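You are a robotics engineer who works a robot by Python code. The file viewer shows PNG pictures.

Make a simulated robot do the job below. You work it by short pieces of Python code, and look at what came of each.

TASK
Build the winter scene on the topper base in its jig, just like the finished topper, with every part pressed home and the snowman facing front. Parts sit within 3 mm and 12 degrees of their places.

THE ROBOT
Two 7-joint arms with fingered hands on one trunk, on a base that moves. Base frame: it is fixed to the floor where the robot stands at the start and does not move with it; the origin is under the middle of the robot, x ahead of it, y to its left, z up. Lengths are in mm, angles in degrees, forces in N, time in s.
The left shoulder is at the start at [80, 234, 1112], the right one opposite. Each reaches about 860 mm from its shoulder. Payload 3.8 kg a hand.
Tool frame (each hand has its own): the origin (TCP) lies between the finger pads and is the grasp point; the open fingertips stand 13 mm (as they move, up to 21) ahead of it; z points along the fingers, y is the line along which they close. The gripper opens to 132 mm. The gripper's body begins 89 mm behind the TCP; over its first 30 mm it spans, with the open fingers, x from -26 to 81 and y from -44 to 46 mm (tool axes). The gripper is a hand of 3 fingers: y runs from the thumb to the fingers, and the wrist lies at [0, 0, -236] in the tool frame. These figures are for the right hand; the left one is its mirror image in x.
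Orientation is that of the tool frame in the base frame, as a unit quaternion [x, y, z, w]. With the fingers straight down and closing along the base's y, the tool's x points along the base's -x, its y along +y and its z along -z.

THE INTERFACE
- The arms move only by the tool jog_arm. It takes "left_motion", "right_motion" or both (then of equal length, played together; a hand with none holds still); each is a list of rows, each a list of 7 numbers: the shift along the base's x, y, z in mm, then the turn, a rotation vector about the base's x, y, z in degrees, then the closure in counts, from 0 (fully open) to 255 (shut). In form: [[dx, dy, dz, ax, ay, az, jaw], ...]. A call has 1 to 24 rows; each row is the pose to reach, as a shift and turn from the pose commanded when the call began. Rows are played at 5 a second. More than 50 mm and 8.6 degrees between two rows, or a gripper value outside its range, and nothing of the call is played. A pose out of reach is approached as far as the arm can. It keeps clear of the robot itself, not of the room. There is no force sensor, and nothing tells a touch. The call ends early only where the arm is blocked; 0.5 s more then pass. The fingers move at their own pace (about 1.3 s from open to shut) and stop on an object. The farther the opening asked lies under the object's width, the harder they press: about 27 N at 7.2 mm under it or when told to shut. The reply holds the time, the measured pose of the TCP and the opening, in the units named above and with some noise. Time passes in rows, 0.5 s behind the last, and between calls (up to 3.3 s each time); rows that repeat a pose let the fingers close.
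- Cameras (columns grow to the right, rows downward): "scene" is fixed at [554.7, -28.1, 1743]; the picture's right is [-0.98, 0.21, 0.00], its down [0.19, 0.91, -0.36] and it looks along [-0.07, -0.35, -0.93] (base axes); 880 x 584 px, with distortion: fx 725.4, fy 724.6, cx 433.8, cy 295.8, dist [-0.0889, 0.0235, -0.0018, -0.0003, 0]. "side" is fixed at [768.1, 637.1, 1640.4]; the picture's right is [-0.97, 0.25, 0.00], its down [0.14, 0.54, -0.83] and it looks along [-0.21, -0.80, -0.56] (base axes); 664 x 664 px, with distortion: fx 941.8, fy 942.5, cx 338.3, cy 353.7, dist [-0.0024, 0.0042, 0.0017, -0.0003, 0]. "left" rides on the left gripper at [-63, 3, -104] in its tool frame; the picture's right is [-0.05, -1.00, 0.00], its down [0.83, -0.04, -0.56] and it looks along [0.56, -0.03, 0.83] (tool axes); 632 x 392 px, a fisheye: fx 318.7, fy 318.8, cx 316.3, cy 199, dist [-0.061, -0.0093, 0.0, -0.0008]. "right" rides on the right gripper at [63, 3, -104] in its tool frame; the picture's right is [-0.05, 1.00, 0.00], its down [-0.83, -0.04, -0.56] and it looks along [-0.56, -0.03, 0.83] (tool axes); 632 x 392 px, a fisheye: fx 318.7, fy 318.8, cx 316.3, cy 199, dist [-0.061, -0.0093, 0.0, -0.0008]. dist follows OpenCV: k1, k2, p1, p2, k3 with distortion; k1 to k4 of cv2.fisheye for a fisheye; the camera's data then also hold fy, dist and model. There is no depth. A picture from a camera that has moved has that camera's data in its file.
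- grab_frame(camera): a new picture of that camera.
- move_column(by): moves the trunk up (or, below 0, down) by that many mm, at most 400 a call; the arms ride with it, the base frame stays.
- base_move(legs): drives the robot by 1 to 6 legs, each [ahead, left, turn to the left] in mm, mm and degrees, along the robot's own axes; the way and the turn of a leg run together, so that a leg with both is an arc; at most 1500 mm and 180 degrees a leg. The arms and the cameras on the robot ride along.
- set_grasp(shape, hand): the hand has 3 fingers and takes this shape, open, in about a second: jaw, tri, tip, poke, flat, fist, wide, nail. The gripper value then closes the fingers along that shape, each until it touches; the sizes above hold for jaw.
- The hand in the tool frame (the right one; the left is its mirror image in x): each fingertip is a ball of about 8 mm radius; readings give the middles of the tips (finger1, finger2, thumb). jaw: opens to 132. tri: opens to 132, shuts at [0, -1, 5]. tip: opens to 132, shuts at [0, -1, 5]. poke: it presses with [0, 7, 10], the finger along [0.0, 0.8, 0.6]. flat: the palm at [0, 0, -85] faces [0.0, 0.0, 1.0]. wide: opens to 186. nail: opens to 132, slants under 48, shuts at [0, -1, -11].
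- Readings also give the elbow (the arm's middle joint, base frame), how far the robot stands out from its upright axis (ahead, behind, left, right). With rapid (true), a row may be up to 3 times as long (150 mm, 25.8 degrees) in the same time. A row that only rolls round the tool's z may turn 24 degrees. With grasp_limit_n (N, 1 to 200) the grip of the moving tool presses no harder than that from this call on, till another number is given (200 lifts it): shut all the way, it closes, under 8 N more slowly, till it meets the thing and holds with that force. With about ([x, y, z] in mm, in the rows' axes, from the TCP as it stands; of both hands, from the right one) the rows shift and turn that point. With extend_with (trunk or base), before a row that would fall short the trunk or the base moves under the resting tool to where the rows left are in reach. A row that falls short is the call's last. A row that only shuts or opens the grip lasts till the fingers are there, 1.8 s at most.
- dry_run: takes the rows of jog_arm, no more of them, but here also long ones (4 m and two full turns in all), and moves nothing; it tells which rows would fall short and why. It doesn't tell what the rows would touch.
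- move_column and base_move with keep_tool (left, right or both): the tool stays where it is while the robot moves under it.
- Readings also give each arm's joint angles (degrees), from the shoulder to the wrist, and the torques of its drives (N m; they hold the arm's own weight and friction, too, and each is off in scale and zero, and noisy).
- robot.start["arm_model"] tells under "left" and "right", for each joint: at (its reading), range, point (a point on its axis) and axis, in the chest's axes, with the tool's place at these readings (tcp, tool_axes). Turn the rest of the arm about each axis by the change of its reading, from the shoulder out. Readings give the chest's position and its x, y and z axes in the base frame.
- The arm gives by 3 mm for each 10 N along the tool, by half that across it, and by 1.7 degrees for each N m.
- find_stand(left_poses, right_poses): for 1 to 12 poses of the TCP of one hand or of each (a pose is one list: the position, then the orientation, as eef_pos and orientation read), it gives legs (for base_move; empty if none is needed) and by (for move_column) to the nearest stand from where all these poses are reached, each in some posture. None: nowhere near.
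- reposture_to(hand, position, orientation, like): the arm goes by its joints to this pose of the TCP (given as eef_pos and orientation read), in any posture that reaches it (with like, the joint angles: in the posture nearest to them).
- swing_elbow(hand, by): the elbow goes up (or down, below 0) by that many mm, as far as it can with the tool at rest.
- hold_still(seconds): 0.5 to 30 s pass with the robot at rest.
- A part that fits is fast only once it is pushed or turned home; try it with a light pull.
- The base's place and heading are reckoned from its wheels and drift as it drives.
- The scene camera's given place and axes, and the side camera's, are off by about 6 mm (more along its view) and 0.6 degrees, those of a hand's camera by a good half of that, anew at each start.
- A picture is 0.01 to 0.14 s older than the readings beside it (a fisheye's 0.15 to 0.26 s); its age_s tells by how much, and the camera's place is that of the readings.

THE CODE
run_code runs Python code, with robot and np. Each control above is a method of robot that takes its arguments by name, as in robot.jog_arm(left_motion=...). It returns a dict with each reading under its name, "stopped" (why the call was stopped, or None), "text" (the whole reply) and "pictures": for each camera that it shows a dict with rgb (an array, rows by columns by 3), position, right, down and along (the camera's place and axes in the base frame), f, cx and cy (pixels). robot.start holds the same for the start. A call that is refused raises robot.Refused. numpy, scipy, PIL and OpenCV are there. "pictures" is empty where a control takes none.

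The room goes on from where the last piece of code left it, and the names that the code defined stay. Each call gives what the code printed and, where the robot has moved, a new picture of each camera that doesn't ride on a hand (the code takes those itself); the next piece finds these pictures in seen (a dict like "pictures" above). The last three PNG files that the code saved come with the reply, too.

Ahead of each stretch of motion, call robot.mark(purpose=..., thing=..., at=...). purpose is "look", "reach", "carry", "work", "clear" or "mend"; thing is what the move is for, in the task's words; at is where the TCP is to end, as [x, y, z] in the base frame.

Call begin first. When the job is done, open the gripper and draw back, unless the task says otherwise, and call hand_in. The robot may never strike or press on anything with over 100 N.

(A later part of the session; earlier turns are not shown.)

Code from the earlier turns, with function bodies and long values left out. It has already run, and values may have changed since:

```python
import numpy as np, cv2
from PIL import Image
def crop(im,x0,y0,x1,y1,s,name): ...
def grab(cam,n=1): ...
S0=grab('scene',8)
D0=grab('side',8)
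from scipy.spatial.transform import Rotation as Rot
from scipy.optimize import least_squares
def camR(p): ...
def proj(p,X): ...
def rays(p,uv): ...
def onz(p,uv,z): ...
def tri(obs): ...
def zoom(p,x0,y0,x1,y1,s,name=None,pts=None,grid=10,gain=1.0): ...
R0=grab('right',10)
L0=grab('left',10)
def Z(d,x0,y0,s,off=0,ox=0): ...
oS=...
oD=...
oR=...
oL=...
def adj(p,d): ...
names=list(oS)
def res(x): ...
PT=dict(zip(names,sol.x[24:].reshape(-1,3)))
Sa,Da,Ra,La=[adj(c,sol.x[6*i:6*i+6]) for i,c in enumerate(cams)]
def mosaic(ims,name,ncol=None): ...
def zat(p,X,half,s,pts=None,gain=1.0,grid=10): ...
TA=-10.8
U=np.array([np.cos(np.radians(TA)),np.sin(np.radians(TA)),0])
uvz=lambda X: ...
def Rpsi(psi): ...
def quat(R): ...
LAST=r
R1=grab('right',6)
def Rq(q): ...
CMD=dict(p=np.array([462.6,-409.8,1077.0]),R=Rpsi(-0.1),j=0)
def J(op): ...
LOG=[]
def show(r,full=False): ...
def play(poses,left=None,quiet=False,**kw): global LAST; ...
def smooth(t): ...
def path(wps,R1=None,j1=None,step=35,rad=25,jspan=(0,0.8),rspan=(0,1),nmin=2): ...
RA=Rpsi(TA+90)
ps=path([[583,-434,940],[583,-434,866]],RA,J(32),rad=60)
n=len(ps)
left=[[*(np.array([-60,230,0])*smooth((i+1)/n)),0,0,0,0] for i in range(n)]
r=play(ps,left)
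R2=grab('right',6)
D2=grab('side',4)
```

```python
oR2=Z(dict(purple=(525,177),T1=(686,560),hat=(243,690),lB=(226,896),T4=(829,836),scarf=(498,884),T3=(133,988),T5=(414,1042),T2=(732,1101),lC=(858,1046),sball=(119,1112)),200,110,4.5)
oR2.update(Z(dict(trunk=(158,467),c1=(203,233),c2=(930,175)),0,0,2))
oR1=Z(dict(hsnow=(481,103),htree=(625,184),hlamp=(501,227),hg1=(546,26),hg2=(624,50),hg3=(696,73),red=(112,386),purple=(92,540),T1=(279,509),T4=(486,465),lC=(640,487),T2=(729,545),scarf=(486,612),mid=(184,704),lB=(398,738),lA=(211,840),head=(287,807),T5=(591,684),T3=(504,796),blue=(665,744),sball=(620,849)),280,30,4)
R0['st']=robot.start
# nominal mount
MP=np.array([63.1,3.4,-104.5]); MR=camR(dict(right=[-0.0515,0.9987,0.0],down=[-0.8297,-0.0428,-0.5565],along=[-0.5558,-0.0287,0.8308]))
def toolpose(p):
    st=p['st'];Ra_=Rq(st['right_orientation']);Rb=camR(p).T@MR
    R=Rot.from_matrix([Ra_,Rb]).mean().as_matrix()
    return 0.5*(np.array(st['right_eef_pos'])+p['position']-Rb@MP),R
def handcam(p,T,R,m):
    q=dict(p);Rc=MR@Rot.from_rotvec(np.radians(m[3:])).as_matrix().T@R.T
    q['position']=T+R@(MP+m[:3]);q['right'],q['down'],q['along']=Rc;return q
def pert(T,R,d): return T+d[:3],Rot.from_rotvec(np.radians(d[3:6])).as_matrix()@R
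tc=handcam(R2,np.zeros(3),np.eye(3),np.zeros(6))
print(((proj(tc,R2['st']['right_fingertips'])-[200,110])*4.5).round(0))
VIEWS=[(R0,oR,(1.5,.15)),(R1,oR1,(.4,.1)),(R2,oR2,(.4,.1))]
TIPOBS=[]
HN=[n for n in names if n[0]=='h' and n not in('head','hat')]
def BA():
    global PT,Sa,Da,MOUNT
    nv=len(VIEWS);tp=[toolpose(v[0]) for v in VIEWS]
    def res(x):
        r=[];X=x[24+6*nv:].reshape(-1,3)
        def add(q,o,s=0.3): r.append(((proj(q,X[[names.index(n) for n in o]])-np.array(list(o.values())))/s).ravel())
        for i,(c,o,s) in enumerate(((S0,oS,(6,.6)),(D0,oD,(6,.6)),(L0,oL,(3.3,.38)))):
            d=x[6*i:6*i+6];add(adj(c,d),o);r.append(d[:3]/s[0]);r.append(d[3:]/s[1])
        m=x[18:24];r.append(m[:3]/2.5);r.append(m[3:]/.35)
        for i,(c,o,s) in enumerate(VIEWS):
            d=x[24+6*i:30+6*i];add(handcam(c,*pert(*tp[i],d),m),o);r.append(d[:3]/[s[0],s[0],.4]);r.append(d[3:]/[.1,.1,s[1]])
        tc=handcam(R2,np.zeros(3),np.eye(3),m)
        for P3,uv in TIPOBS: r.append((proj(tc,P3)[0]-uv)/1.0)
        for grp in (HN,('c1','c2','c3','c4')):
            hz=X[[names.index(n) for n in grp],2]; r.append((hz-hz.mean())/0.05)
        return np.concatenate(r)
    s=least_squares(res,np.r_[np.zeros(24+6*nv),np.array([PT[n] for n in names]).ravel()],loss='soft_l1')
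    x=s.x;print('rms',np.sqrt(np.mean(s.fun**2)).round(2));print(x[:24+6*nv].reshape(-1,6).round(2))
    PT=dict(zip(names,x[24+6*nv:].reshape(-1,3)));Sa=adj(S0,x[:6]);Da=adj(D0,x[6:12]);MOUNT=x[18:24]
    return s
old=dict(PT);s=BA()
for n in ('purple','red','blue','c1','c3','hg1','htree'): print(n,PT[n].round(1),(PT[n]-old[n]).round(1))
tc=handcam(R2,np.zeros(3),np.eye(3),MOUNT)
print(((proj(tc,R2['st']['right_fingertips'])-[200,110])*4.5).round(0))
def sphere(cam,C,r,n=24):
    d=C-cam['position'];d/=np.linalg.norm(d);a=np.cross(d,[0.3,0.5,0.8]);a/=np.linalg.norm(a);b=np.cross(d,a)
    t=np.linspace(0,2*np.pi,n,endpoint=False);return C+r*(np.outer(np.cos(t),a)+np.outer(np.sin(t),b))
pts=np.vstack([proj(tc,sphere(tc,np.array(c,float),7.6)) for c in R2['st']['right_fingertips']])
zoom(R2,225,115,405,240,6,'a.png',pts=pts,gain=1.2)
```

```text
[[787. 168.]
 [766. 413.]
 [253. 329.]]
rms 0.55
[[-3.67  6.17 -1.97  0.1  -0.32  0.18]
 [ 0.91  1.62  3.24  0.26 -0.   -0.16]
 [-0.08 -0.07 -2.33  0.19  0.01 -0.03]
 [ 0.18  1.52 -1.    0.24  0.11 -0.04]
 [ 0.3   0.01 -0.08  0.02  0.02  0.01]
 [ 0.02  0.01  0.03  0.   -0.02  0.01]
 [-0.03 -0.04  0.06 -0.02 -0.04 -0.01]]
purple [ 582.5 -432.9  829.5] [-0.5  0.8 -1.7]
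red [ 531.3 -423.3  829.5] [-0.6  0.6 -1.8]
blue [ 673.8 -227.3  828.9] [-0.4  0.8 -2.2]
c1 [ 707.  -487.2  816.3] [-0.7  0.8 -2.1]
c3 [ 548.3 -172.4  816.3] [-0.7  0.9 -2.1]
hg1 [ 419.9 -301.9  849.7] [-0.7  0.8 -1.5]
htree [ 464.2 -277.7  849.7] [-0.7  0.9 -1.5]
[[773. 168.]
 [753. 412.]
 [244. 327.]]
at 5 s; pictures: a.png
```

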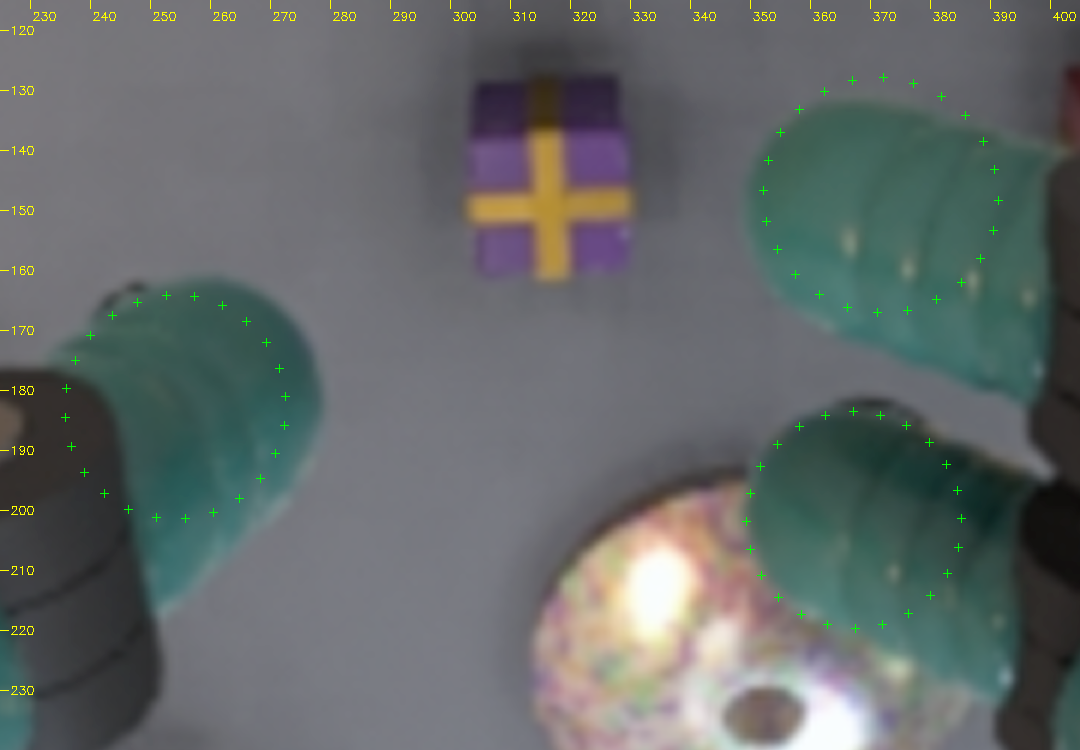

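```python
tipsN=np.array([[12,22.8,5],[-12,22.8,5],[0,-24.1,4.2]])
TIPOBS=[(tipsN[0],np.array([225+864/6,115+218/6])),(tipsN[1],np.array([225+853/6,115+512/6])),(tipsN[2],np.array([225+201/6,115+399/6]))]
SIDETIP=[(2,tipsN[2],np.array([215+284/7,290+592/7])),(2,tipsN[1],np.array([215+516/7,290+622/7])),(2,tipsN[0],np.array([215+514/7,290+550/7]))]
def BA():
    global PT,Sa,Da,MOUNT
    nv=len(VIEWS);tp=[toolpose(v[0]) for v in VIEWS]
    def res(x):
        r=[];X=x[24+6*nv:].reshape(-1,3)
        def add(q,o,s=0.3): r.append(((proj(q,X[[names.index(n) for n in o]])-np.array(list(o.values())))/s).ravel())
        for i,(c,o,s) in enumerate(((S0,oS,(6,.6)),(D0,oD,(6,.6)),(L0,oL,(3.3,.38)))):
            d=x[6*i:6*i+6];add(adj(c,d),o);r.append(d[:3]/s[0]);r.append(d[3:]/s[1])
        m=x[18:24];r.append(m[:3]/2.5);r.append(m[3:]/.35)
        for i,(c,o,s) in enumerate(VIEWS):
            d=x[24+6*i:30+6*i];add(handcam(c,*pert(*tp[i],d),m),o);r.append(d[:3]/[s[0],s[0],.4]);r.append(d[3:]/[.1,.1,s[1]])
        tc=handcam(R2,np.zeros(3),np.eye(3),m)
        for P3,uv in TIPOBS: r.append((proj(tc,P3)[0]-uv)/1.0)
        for i,P3,uv in SIDETIP:
            T,R=pert(*tp[i],x[24+6*i:30+6*i]); r.append((proj(adj(D0,x[6:12]),T+R@P3)[0]-uv)/0.4)
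        for grp in (HN,('c1','c2','c3','c4')):
            hz=X[[names.index(n) for n in grp],2]; r.append((hz-hz.mean())/0.05)
        return np.concatenate(r)
    s=least_squares(res,np.r_[np.zeros(24+6*nv),np.array([PT[n] for n in names]).ravel()],loss='soft_l1',x_scale='jac')
    x=s.x;print('rms',np.sqrt(np.mean(s.fun**2)).round(2));print(x[:24+6*nv].reshape(-1,6).round(2))
    PT=dict(zip(names,x[24+6*nv:].reshape(-1,3)));Sa=adj(S0,x[:6]);Da=adj(D0,x[6:12]);MOUNT=x[18:24]
    print('tip res',s.fun[-25:-13].round(1))
    return s
s=BA()
for n in ('purple','red','blue','c1','c3','hg1','htree'): print(n,PT[n].round(1),(PT[n]-old[n]).round(1))
C=np.linalg.inv(s.jac.T@s.jac);print(np.sqrt(np.diag(C))[18:24].round(2),np.sqrt(np.diag(C))[42:45].round(2))
```

```text
rms 0.64
[[-3.74  6.95 -2.07  0.08 -0.32  0.16]
 [ 1.18  2.27  3.3   0.27  0.   -0.18]
 [-0.22  0.27 -2.55  0.22  0.01 -0.05]
 [ 0.26  1.98 -0.76  0.26  0.14 -0.03]
 [ 0.07 -0.1  -0.04  0.02  0.01  0.  ]
 [-0.07 -0.06  0.05 -0.01 -0.01  0.  ]
 [ 0.08  0.03  0.02 -0.02 -0.03 -0.01]]
tip res [ 0.8 -2.3  0.7  0.5 -5.6  0.5 -0.   0.4  0.3 -0.3  0.   0.9]
purple [ 582.2 -432.8  828.9] [-0.8  1.  -2.3]
red [ 531.  -423.1  828.9] [-0.9  0.8 -2.4]
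blue [ 673.7 -227.1  828.3] [-0.6  1.1 -2.8]
c1 [ 706.8 -487.2  815.7] [-0.9  0.8 -2.7]
c3 [ 548.1 -172.1  815.7] [-0.9  1.2 -2.7]
hg1 [ 419.6 -301.6  849.1] [-1.   1.1 -2. ]
htree [ 463.9 -277.3  849.2] [-1.   1.2 -2. ]
[0.5  0.47 0.58 0.12 0.11 0.18] [0.46 0.49 0.65]
at 5 s; pictures: none, as the robot has not moved
```

```python
ZT=815.7;ZB=849.15
def look(n=4):
    p=grab('right',n);p['st']=LAST;T,R=toolpose(p);c=handcam(p,T,R,MOUNT);c['T']=T;c['R']=R;c['cmd']=dict(CMD);return c
def side(n=3): return Da|{'rgb':grab('side',n)['rgb']}
def scene(n=3): return Sa|{'rgb':grab('scene',n)['rgb']}
TC=handcam(R2,np.zeros(3),np.eye(3),MOUNT)
T,R=toolpose(R2);e=T-CMD['p'];print(e)
tgt=np.r_[PT['purple'][:2],ZT+15]+0.9*U
robot.mark(purpose="reach",thing="purple present",at=tgt.round(1).tolist())
play(path([tgt-e],j1=J(24),step=12))
H=look();print(H['T'],tgt)
def cube(c,psi=TA,w=13,z0=ZT,h=13):
    a=np.radians(psi);u=np.array([np.cos(a),np.sin(a),0]);v=np.array([-u[1],u[0],0])
    return np.array([np.r_[c[:2],z]+u*i*w/2+v*j*w/2 for z in(z0,z0+h) for i in(-1,1) for j in(-1,1)])
mosaic([zat(H,PT['purple'],55,6,pts=cube(PT['purple']),grid=20),zat(side(),PT['purple'],40,8,pts=cube(PT['purple']),gain=1.3)],'a.png')
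```

```text
[ 0.31283669 -1.61941626  0.49835189]
t 6.4 stop None pos [581.9, -432.5, 830.2] err [-0.9 -1.2 -0. ] rot [ 0.34  0.13 -0.07] open 26.1
   tips [[12.2, 20.0, 4.9], [-11.9, 20.1, 5.1], [0.8, -21.5, 3.7]] elbow [467.4, -160.7, 1116.4] q [118.0, 11.5, 115.7, 86.4, 87.7, 80.7, -61.7] tau [17.23, 2.65, -6.09, 1.09, 0.0, -0.04, -0.1]
[ 582.17258863 -432.66191743  829.46046696] [ 583.06299211 -432.96626881  830.7       ]
at 6 s; pictures: scene, side, a.png
```

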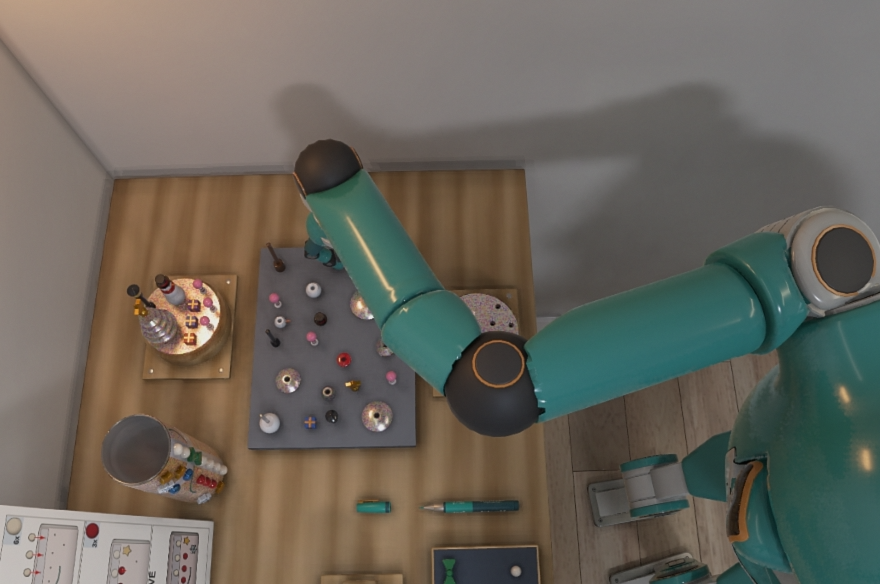

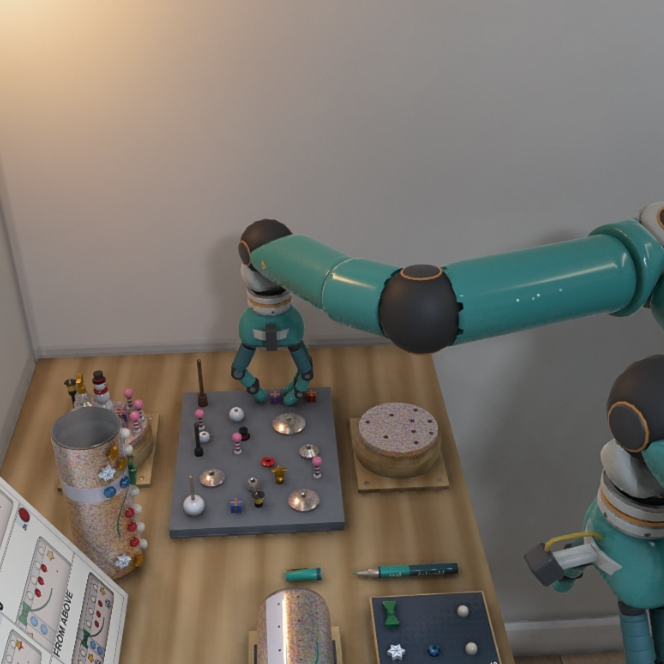

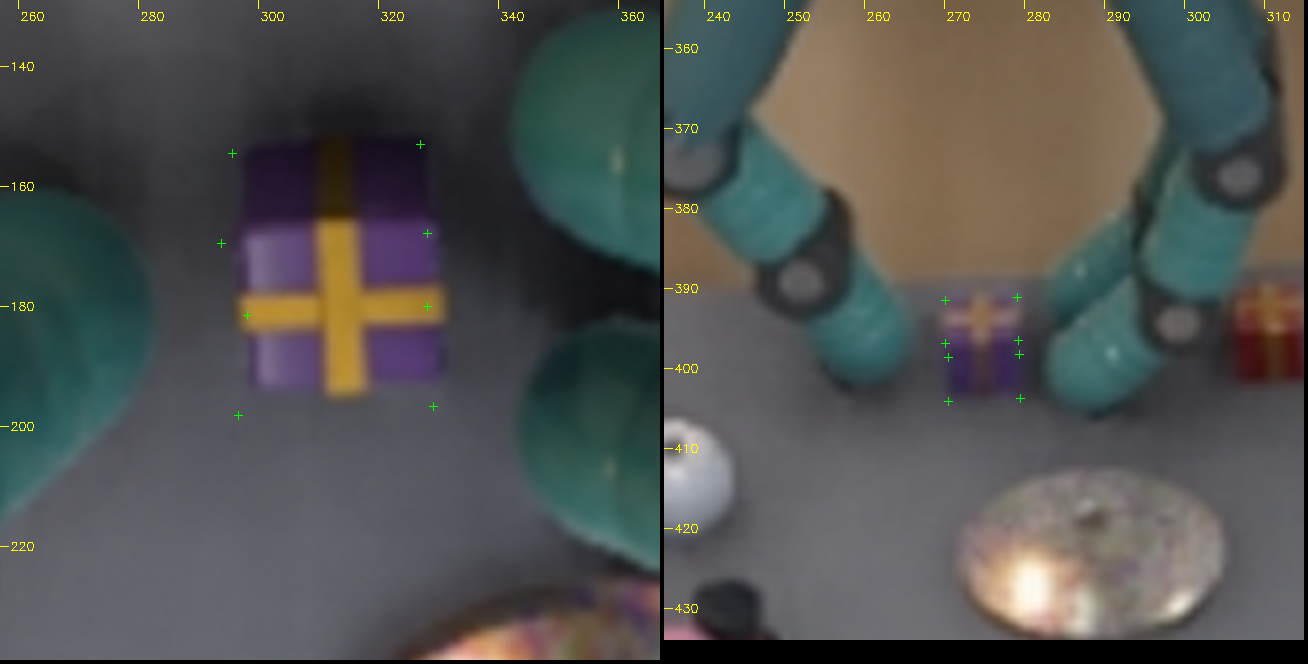

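```python
H0=H
def grip(j=255,lim=None,n=1):
    kw={} if lim is None else dict(grasp_limit_n=lim)
    return play([(CMD['p'],CMD['R'],j)]*n,**kw)
grip(255,15)
H=look()
mosaic([zat(H,PT['purple'],55,6,grid=20),zat(side(),PT['purple'],40,8,gain=1.3)],'a.png')
```

```text
t 7.9 stop None pos [582.3, -432.3, 830.6] err [-0.5 -1.   0.4] rot [0.34 0.13 0.09] open 12.4
   tips [[11.8, 12.7, 4.1], [-11.5, 6.6, 1.9], [-0.5, -10.6, 2.0]] elbow [467.4, -160.7, 1116.4] q [118.0, 11.5, 115.6, 86.4, 87.8, 80.7, -61.7] tau [17.07, 4.02, -6.27, 0.77, -0.24, 0.06, 0.0]
at 8 s; pictures: scene, side, a.png
```

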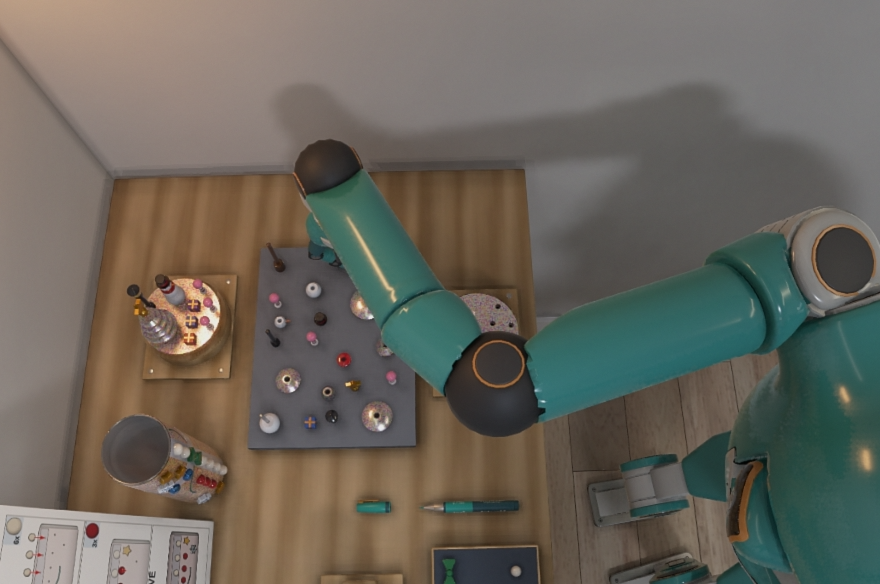

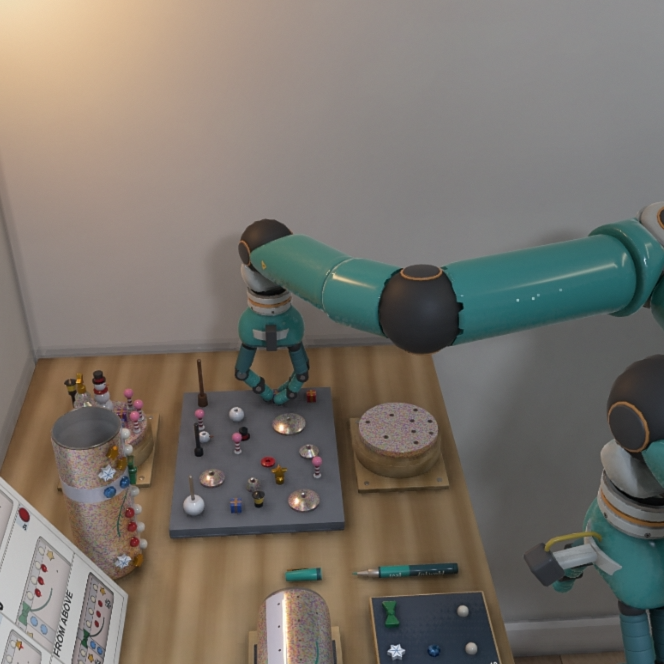

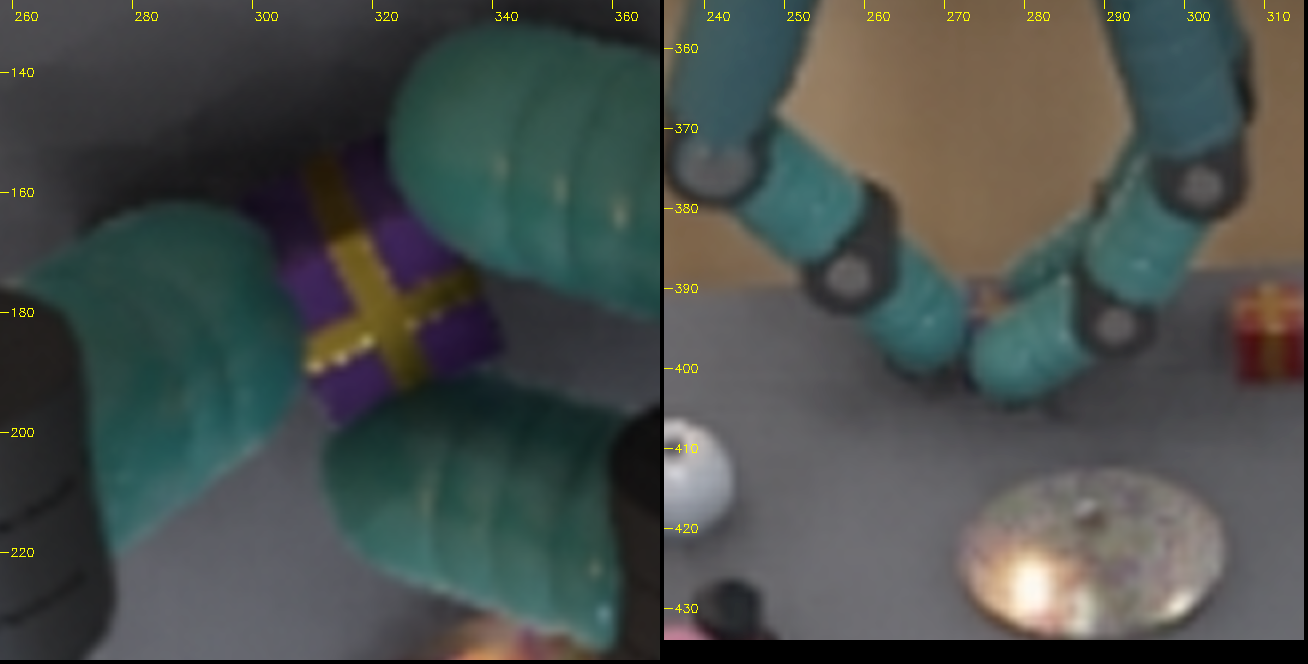

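```python
robot.mark(purpose="mend",thing="purple present",at=(CMD['p']+[0,0,26]).round(1).tolist())
p=CMD['p'].copy()
play([(p,CMD['R'],J(28)),(p+[0,0,3],CMD['R'],J(28)),(p+[0,0,16],CMD['R'],J(32)),(p+[0,0,26],CMD['R'],J(45))])
LAST=robot.set_grasp(shape='tip',hand='right');CMD['j']=0;show(LAST)
H=look()
mosaic([zat(H,PT['purple'],40,8,pts=cube(PT['purple'],w=12.5),grid=20),zat(side(),PT['purple']+[0,0,40],80,4,gain=1.3,grid=20)],'a.png')
```

```text
t 10.0 stop None pos [582.6, -431.1, 856.0] err [-0.2  0.2 -0.2] rot [ 0.34  0.13 -0.07] open 44.4
   tips [[11.4, 29.1, 4.8], [-12.0, 30.4, 4.4], [-0.2, -31.3, 3.7]] elbow [465.1, -159.8, 1127.4] q [120.2, 11.7, 113.9, 87.0, 85.8, 82.8, -61.7] tau [16.77, 3.75, -6.83, 0.73, -0.03, 0.05, -0.05]
t 10.9 stop None pos [582.5, -431.1, 855.6] err [-0.3  0.2 -0.6] rot [ 0.35  0.29 -0.07] open 131.8
   tips [[11.9, 73.8, 4.4], [-11.6, 71.9, 6.1], [-0.2, -74.0, 4.5]] elbow [465.1, -159.8, 1127.4] q [120.1, 11.7, 113.9, 87.0, 85.8, 82.8, -61.7] tau [17.26, 3.02, -6.54, 1.04, 0.1, -0.06, -0.11]
at 11 s; pictures: scene, side, a.png
```

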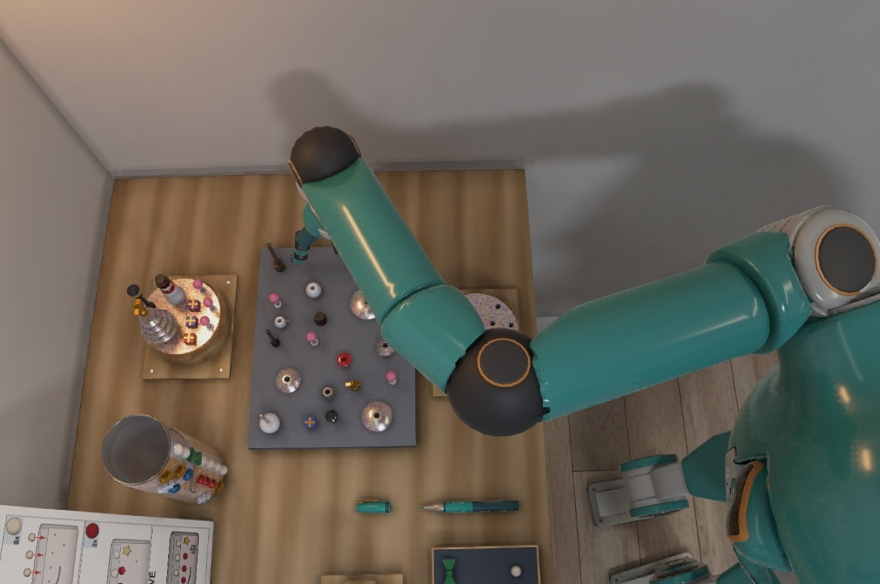

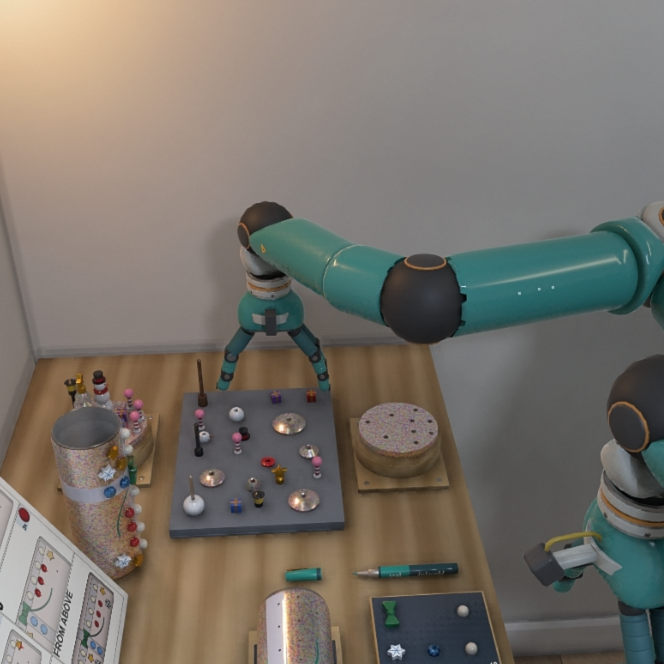

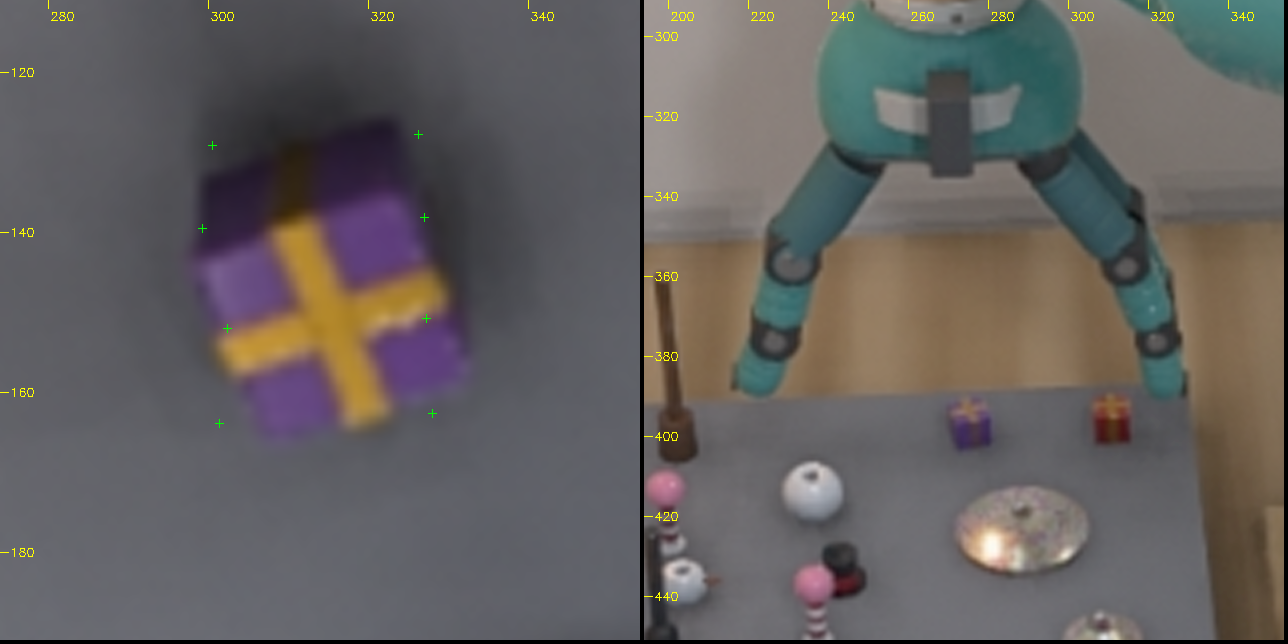

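```python
def unz(p,X,half,s,pts,ox=0,oy=0):
    u,v=np.round(proj(p,X)[0]).astype(int); a=np.atleast_2d(np.array(pts,float))
    return np.stack([u-half+(a[:,0]-ox)/s,v-half+(a[:,1]-oy)/s],1)
W=onz(H,unz(H,PT['purple'],40,8,[(297,220),(367,422),(222,358),(443,290)]),ZT+13)
print(W.mean(0),PT['purple'])
a1=np.degrees(np.arctan2(*(W[1]-W[0])[[1,0]]))-90;a2=np.degrees(np.arctan2(*(W[2]-W[3])[[1,0]]));print(a1,a2)
yp=(a1+a2)/2;cp=W.mean(0)
tgt=np.r_[cp[:2],ZT+15]
robot.mark(purpose="reach",thing="purple present",at=tgt.round(1).tolist())
play(path([tgt+[0,0,15]],Rpsi(yp+90),J(26),step=12,nmin=6,jspan=(0,0.9)))
H=look()
mosaic([zat(H,cp,100,3.2,grid=20),zat(side(),cp+[0,0,30],50,6.4,gain=1.3,grid=20)],'a.png')
```

```text
[ 581.49738079 -432.50326521  828.7       ] [ 582.17893358 -432.79762563  828.92563023]
3.4226166820212995 5.057139601157458
t 12.6 stop None pos [581.1, -431.5, 846.6] err [-0.4  1.   0.9] rot [ 0.    0.   -0.11] open 43.6
   tips [[12.6, 23.8, 6.3], [-12.2, 26.0, 6.2], [-0.2, -36.9, 5.1]] elbow [465.7, -157.4, 1123.1] q [119.5, 11.3, 114.6, 87.6, 86.8, 81.6, -77.2] tau [16.87, 3.41, -6.44, 0.93, 0.01, 0.02, -0.06]
at 13 s; pictures: scene, side, a.png
```

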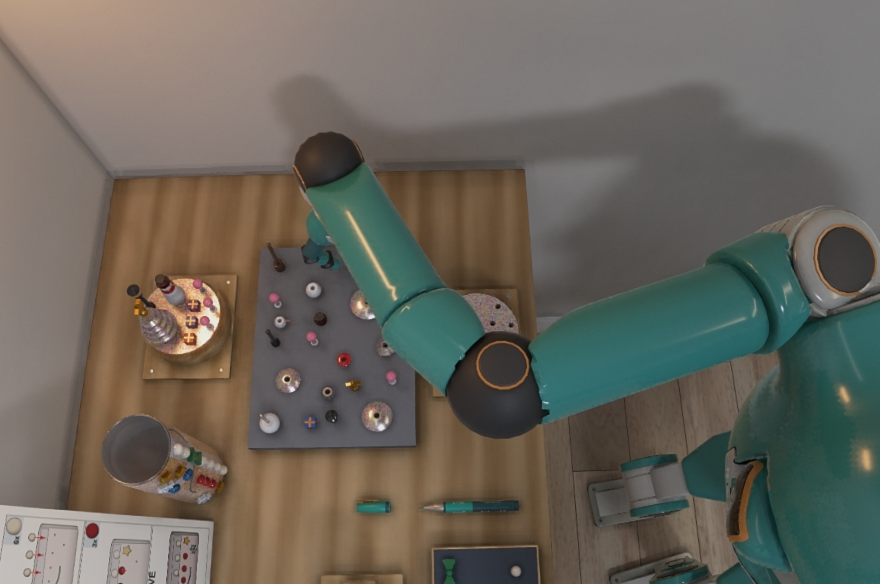

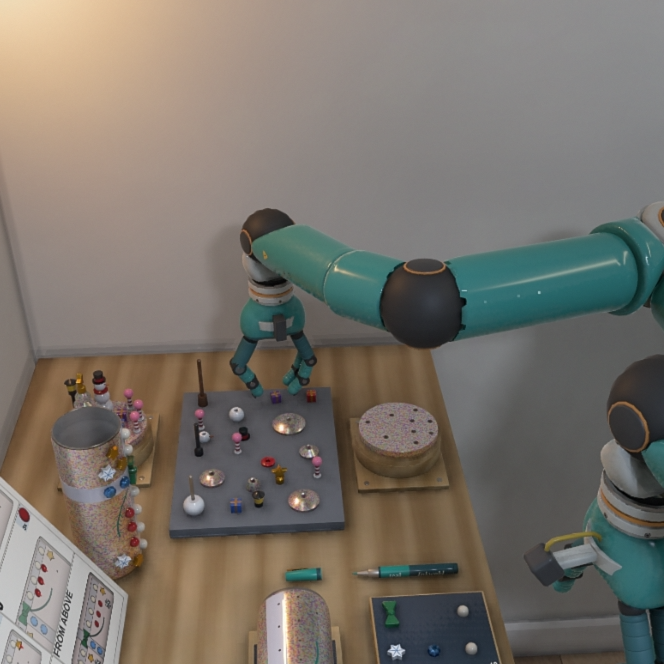

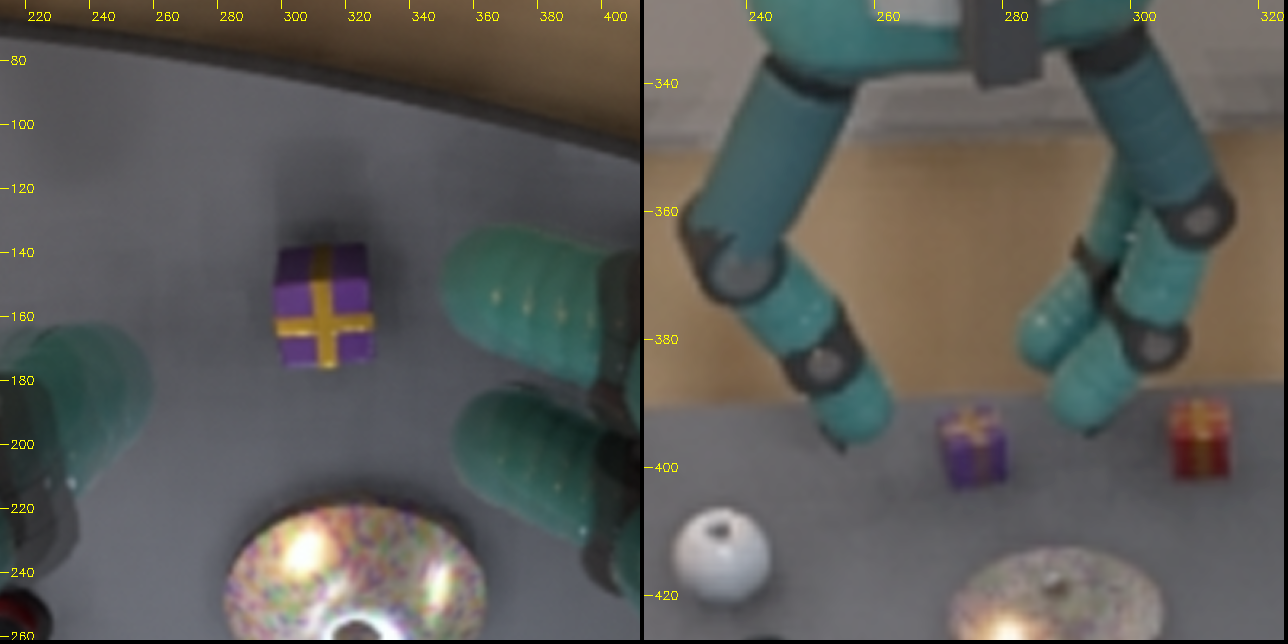

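```python
AL=25.0
Rg=Rpsi(90+yp-AL)
tgt=np.r_[cp[:2],ZT+14.8]-Rg@np.array([6.2,0.5,0])
robot.mark(purpose="reach",thing="purple present",at=tgt.round(1).tolist())
play(path([tgt+[0,0,9],tgt],Rg,J(24),step=8,rad=6,nmin=6,rspan=(0,0.65)))
H=look()
def intool(H,X): return (np.atleast_2d(X)-H['T'])@H['R']
print(intool(H,cp))
def tipmarks(H,r=7.6):
    return np.vstack([sphere(H,H['T']+H['R']@np.array(c,float),r,12) for c in H['st']['right_fingertips']])
mosaic([zat(H,cp,55,6,pts=np.vstack([cube(cp,yp,12.5),tipmarks(H)]),grid=20),zat(side(),cp,40,8,gain=1.3)],'a.png')
```

```text
t 14.6 stop None pos [583.8, -426.4, 830.5] err [-0.4  0.5  0. ] rot [-0.07  0.09  0.14] open 25.7
   tips [[11.4, 20.2, 4.7], [-12.5, 20.2, 5.0], [0.3, -21.0, 4.0]] elbow [466.4, -158.3, 1117.6] q [118.3, 10.5, 116.0, 87.2, 87.9, 80.1, -51.7] tau [17.34, 2.41, -6.17, 1.01, -0.04, -0.1, -0.09]
[[ 6.23808585 -0.18965704  1.53536696]]
at 15 s; pictures: scene, side, a.png
```

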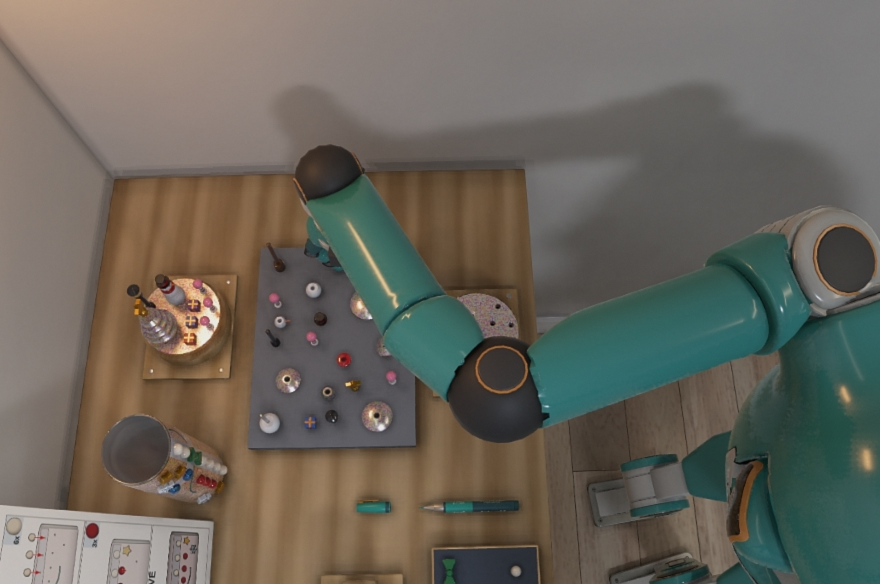

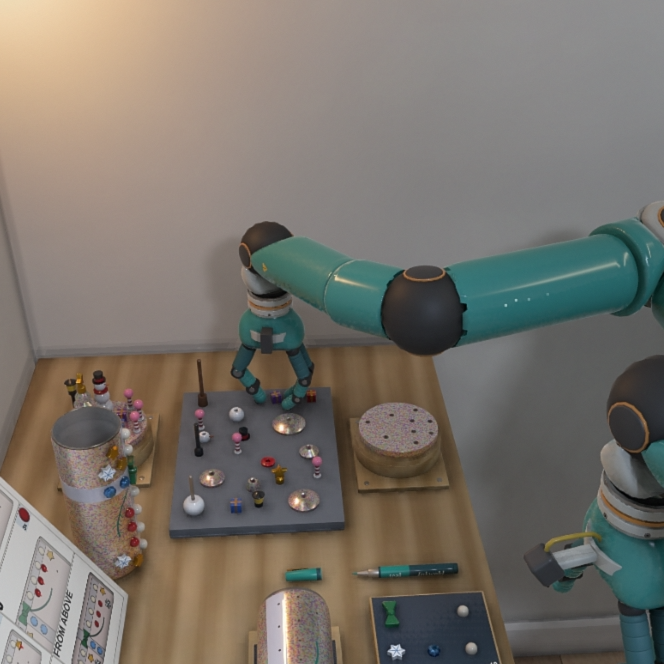

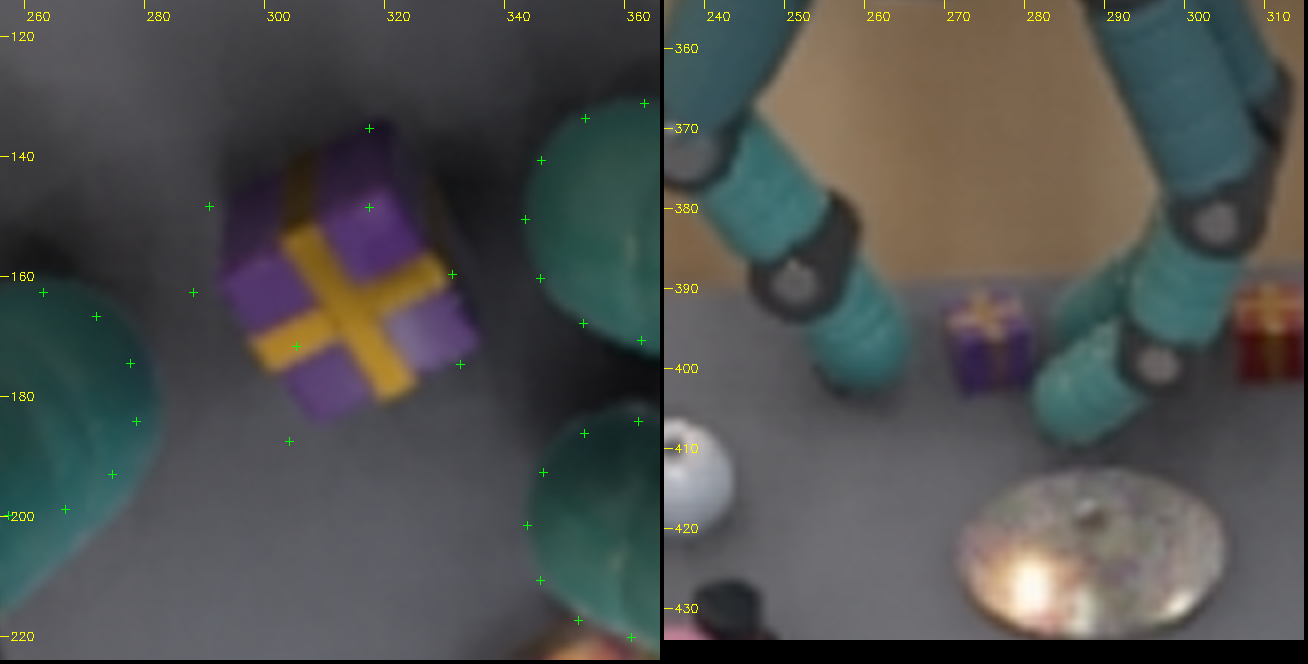

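```python
H1=H
grip(255,6)
H=look()
mosaic([zat(H,cp,55,6,pts=tipmarks(H),grid=20),zat(side(),cp,40,8,gain=1.3)],'a.png')
```

```text
t 15.9 stop None pos [583.7, -426.4, 830.9] err [-0.5  0.5  0.4] rot [-0.07  0.09  0.24] open 5.1
   tips [[12.4, 13.3, 4.5], [-11.8, 6.1, 5.3], [0.2, -13.7, 4.0]] elbow [466.4, -158.3, 1117.6] q [118.3, 10.4, 116.0, 87.2, 87.8, 80.1, -51.7] tau [16.9, 2.79, -6.18, 1.27, 0.02, 0.0, -0.03]
at 16 s; pictures: scene, side, a.png
```

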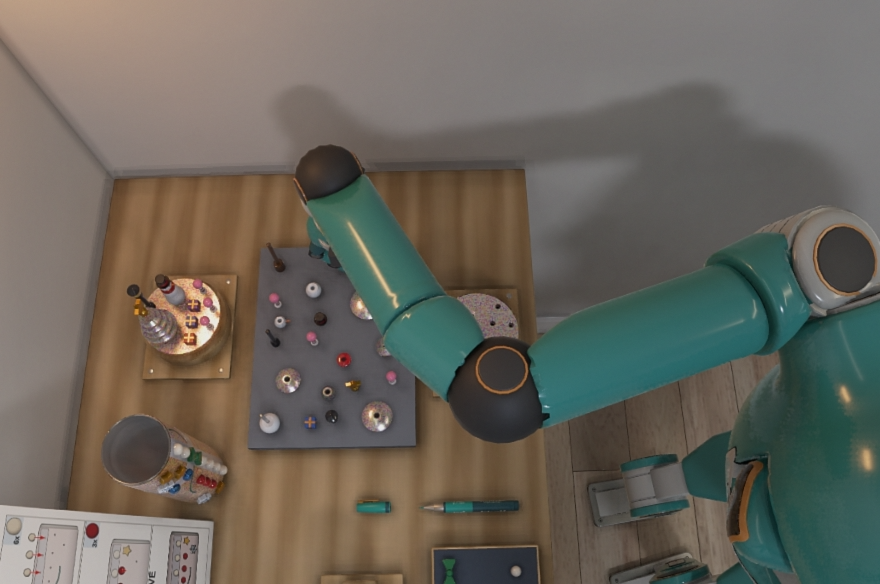

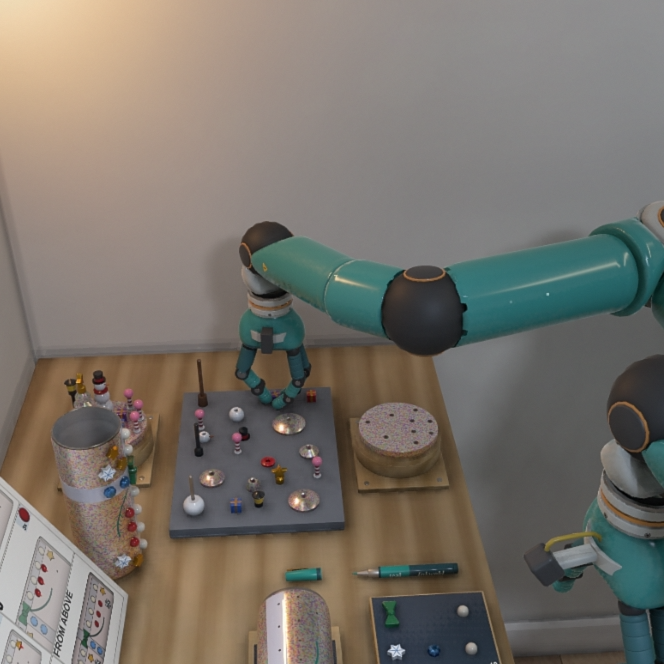

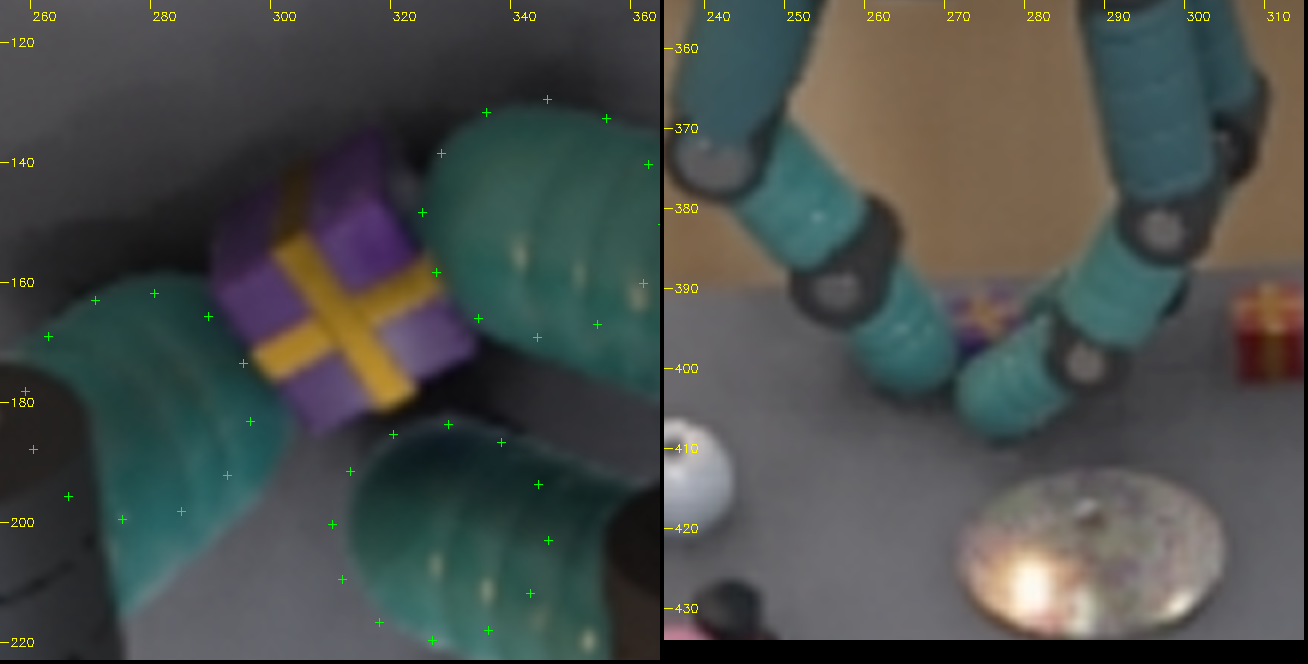

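```python
H2=H
def dry(poses):
    rows=[[*map(float,np.array(p)-CMD['p']),*map(float,np.degrees(Rot.from_matrix(R@CMD['R'].T).as_rotvec())),j] for p,R,j in poses]
    return robot.dry_run(right_motion=rows)['text'].split('\n')[0]
def go(poses,**kw):
    t=dry(poses)
    if 'every row' not in t: raise RuntimeError(t)
    return play(poses,**kw)
def lift(h,steps=(2,6,13)): return [(CMD['p']+[0,0,s],CMD['R'],CMD['j']) for s in steps if s<h]
def carry(wps,R1=None,j1=None,pre=(2,7,15),**kw):
    """slow straight start upward, then rounded path"""
    first=[(CMD['p']+[0,0,s],CMD['R'],CMD['j']) for s in pre]
    keep=dict(CMD); 
    if pre: CMD['p']=first[-1][0]
    ps=path(wps,R1,j1,**kw); CMD.update(keep)
    return (first+ps)
Rp=Rpsi(90+TA-26.5)
tgt=np.r_[PT['hg1'][:2],ZB+15+22]-Rp@np.array([6.6,1,0])
robot.mark(purpose="carry",thing="purple present",at=(tgt-[0,0,22]).round(1).tolist())
go(carry([np.r_[CMD['p'][:2],895],tgt+[0,0,9],tgt],Rp,pre=(2,7),rad=40,rspan=(0.15,1)))
H=look()
mosaic([zat(H,PT['hg1']+[0,0,10],110,3.4,pts=[PT[n] for n in HN],grid=20),zat(side(),PT['hg1']+[0,0,15],40,8,gain=1.3)],'a.png')
```

```text
t 18.9 stop None pos [423.8, -296.9, 886.4] err [-0.6  0.   0.2] rot [-0.05 -0.15  0.12] open 5.1
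   tips [[11.2, 12.1, 5.4], [-12.9, 4.4, 3.0], [-0.1, -10.8, 4.1]] elbow [392.5, 1.5, 1149.5] q [133.5, -17.4, 115.6, 135.2, 87.4, 84.3, -52.2] tau [12.68, 3.53, -4.99, 0.74, 0.0, -0.02, -0.11]
at 19 s; pictures: scene, side, a.png
```

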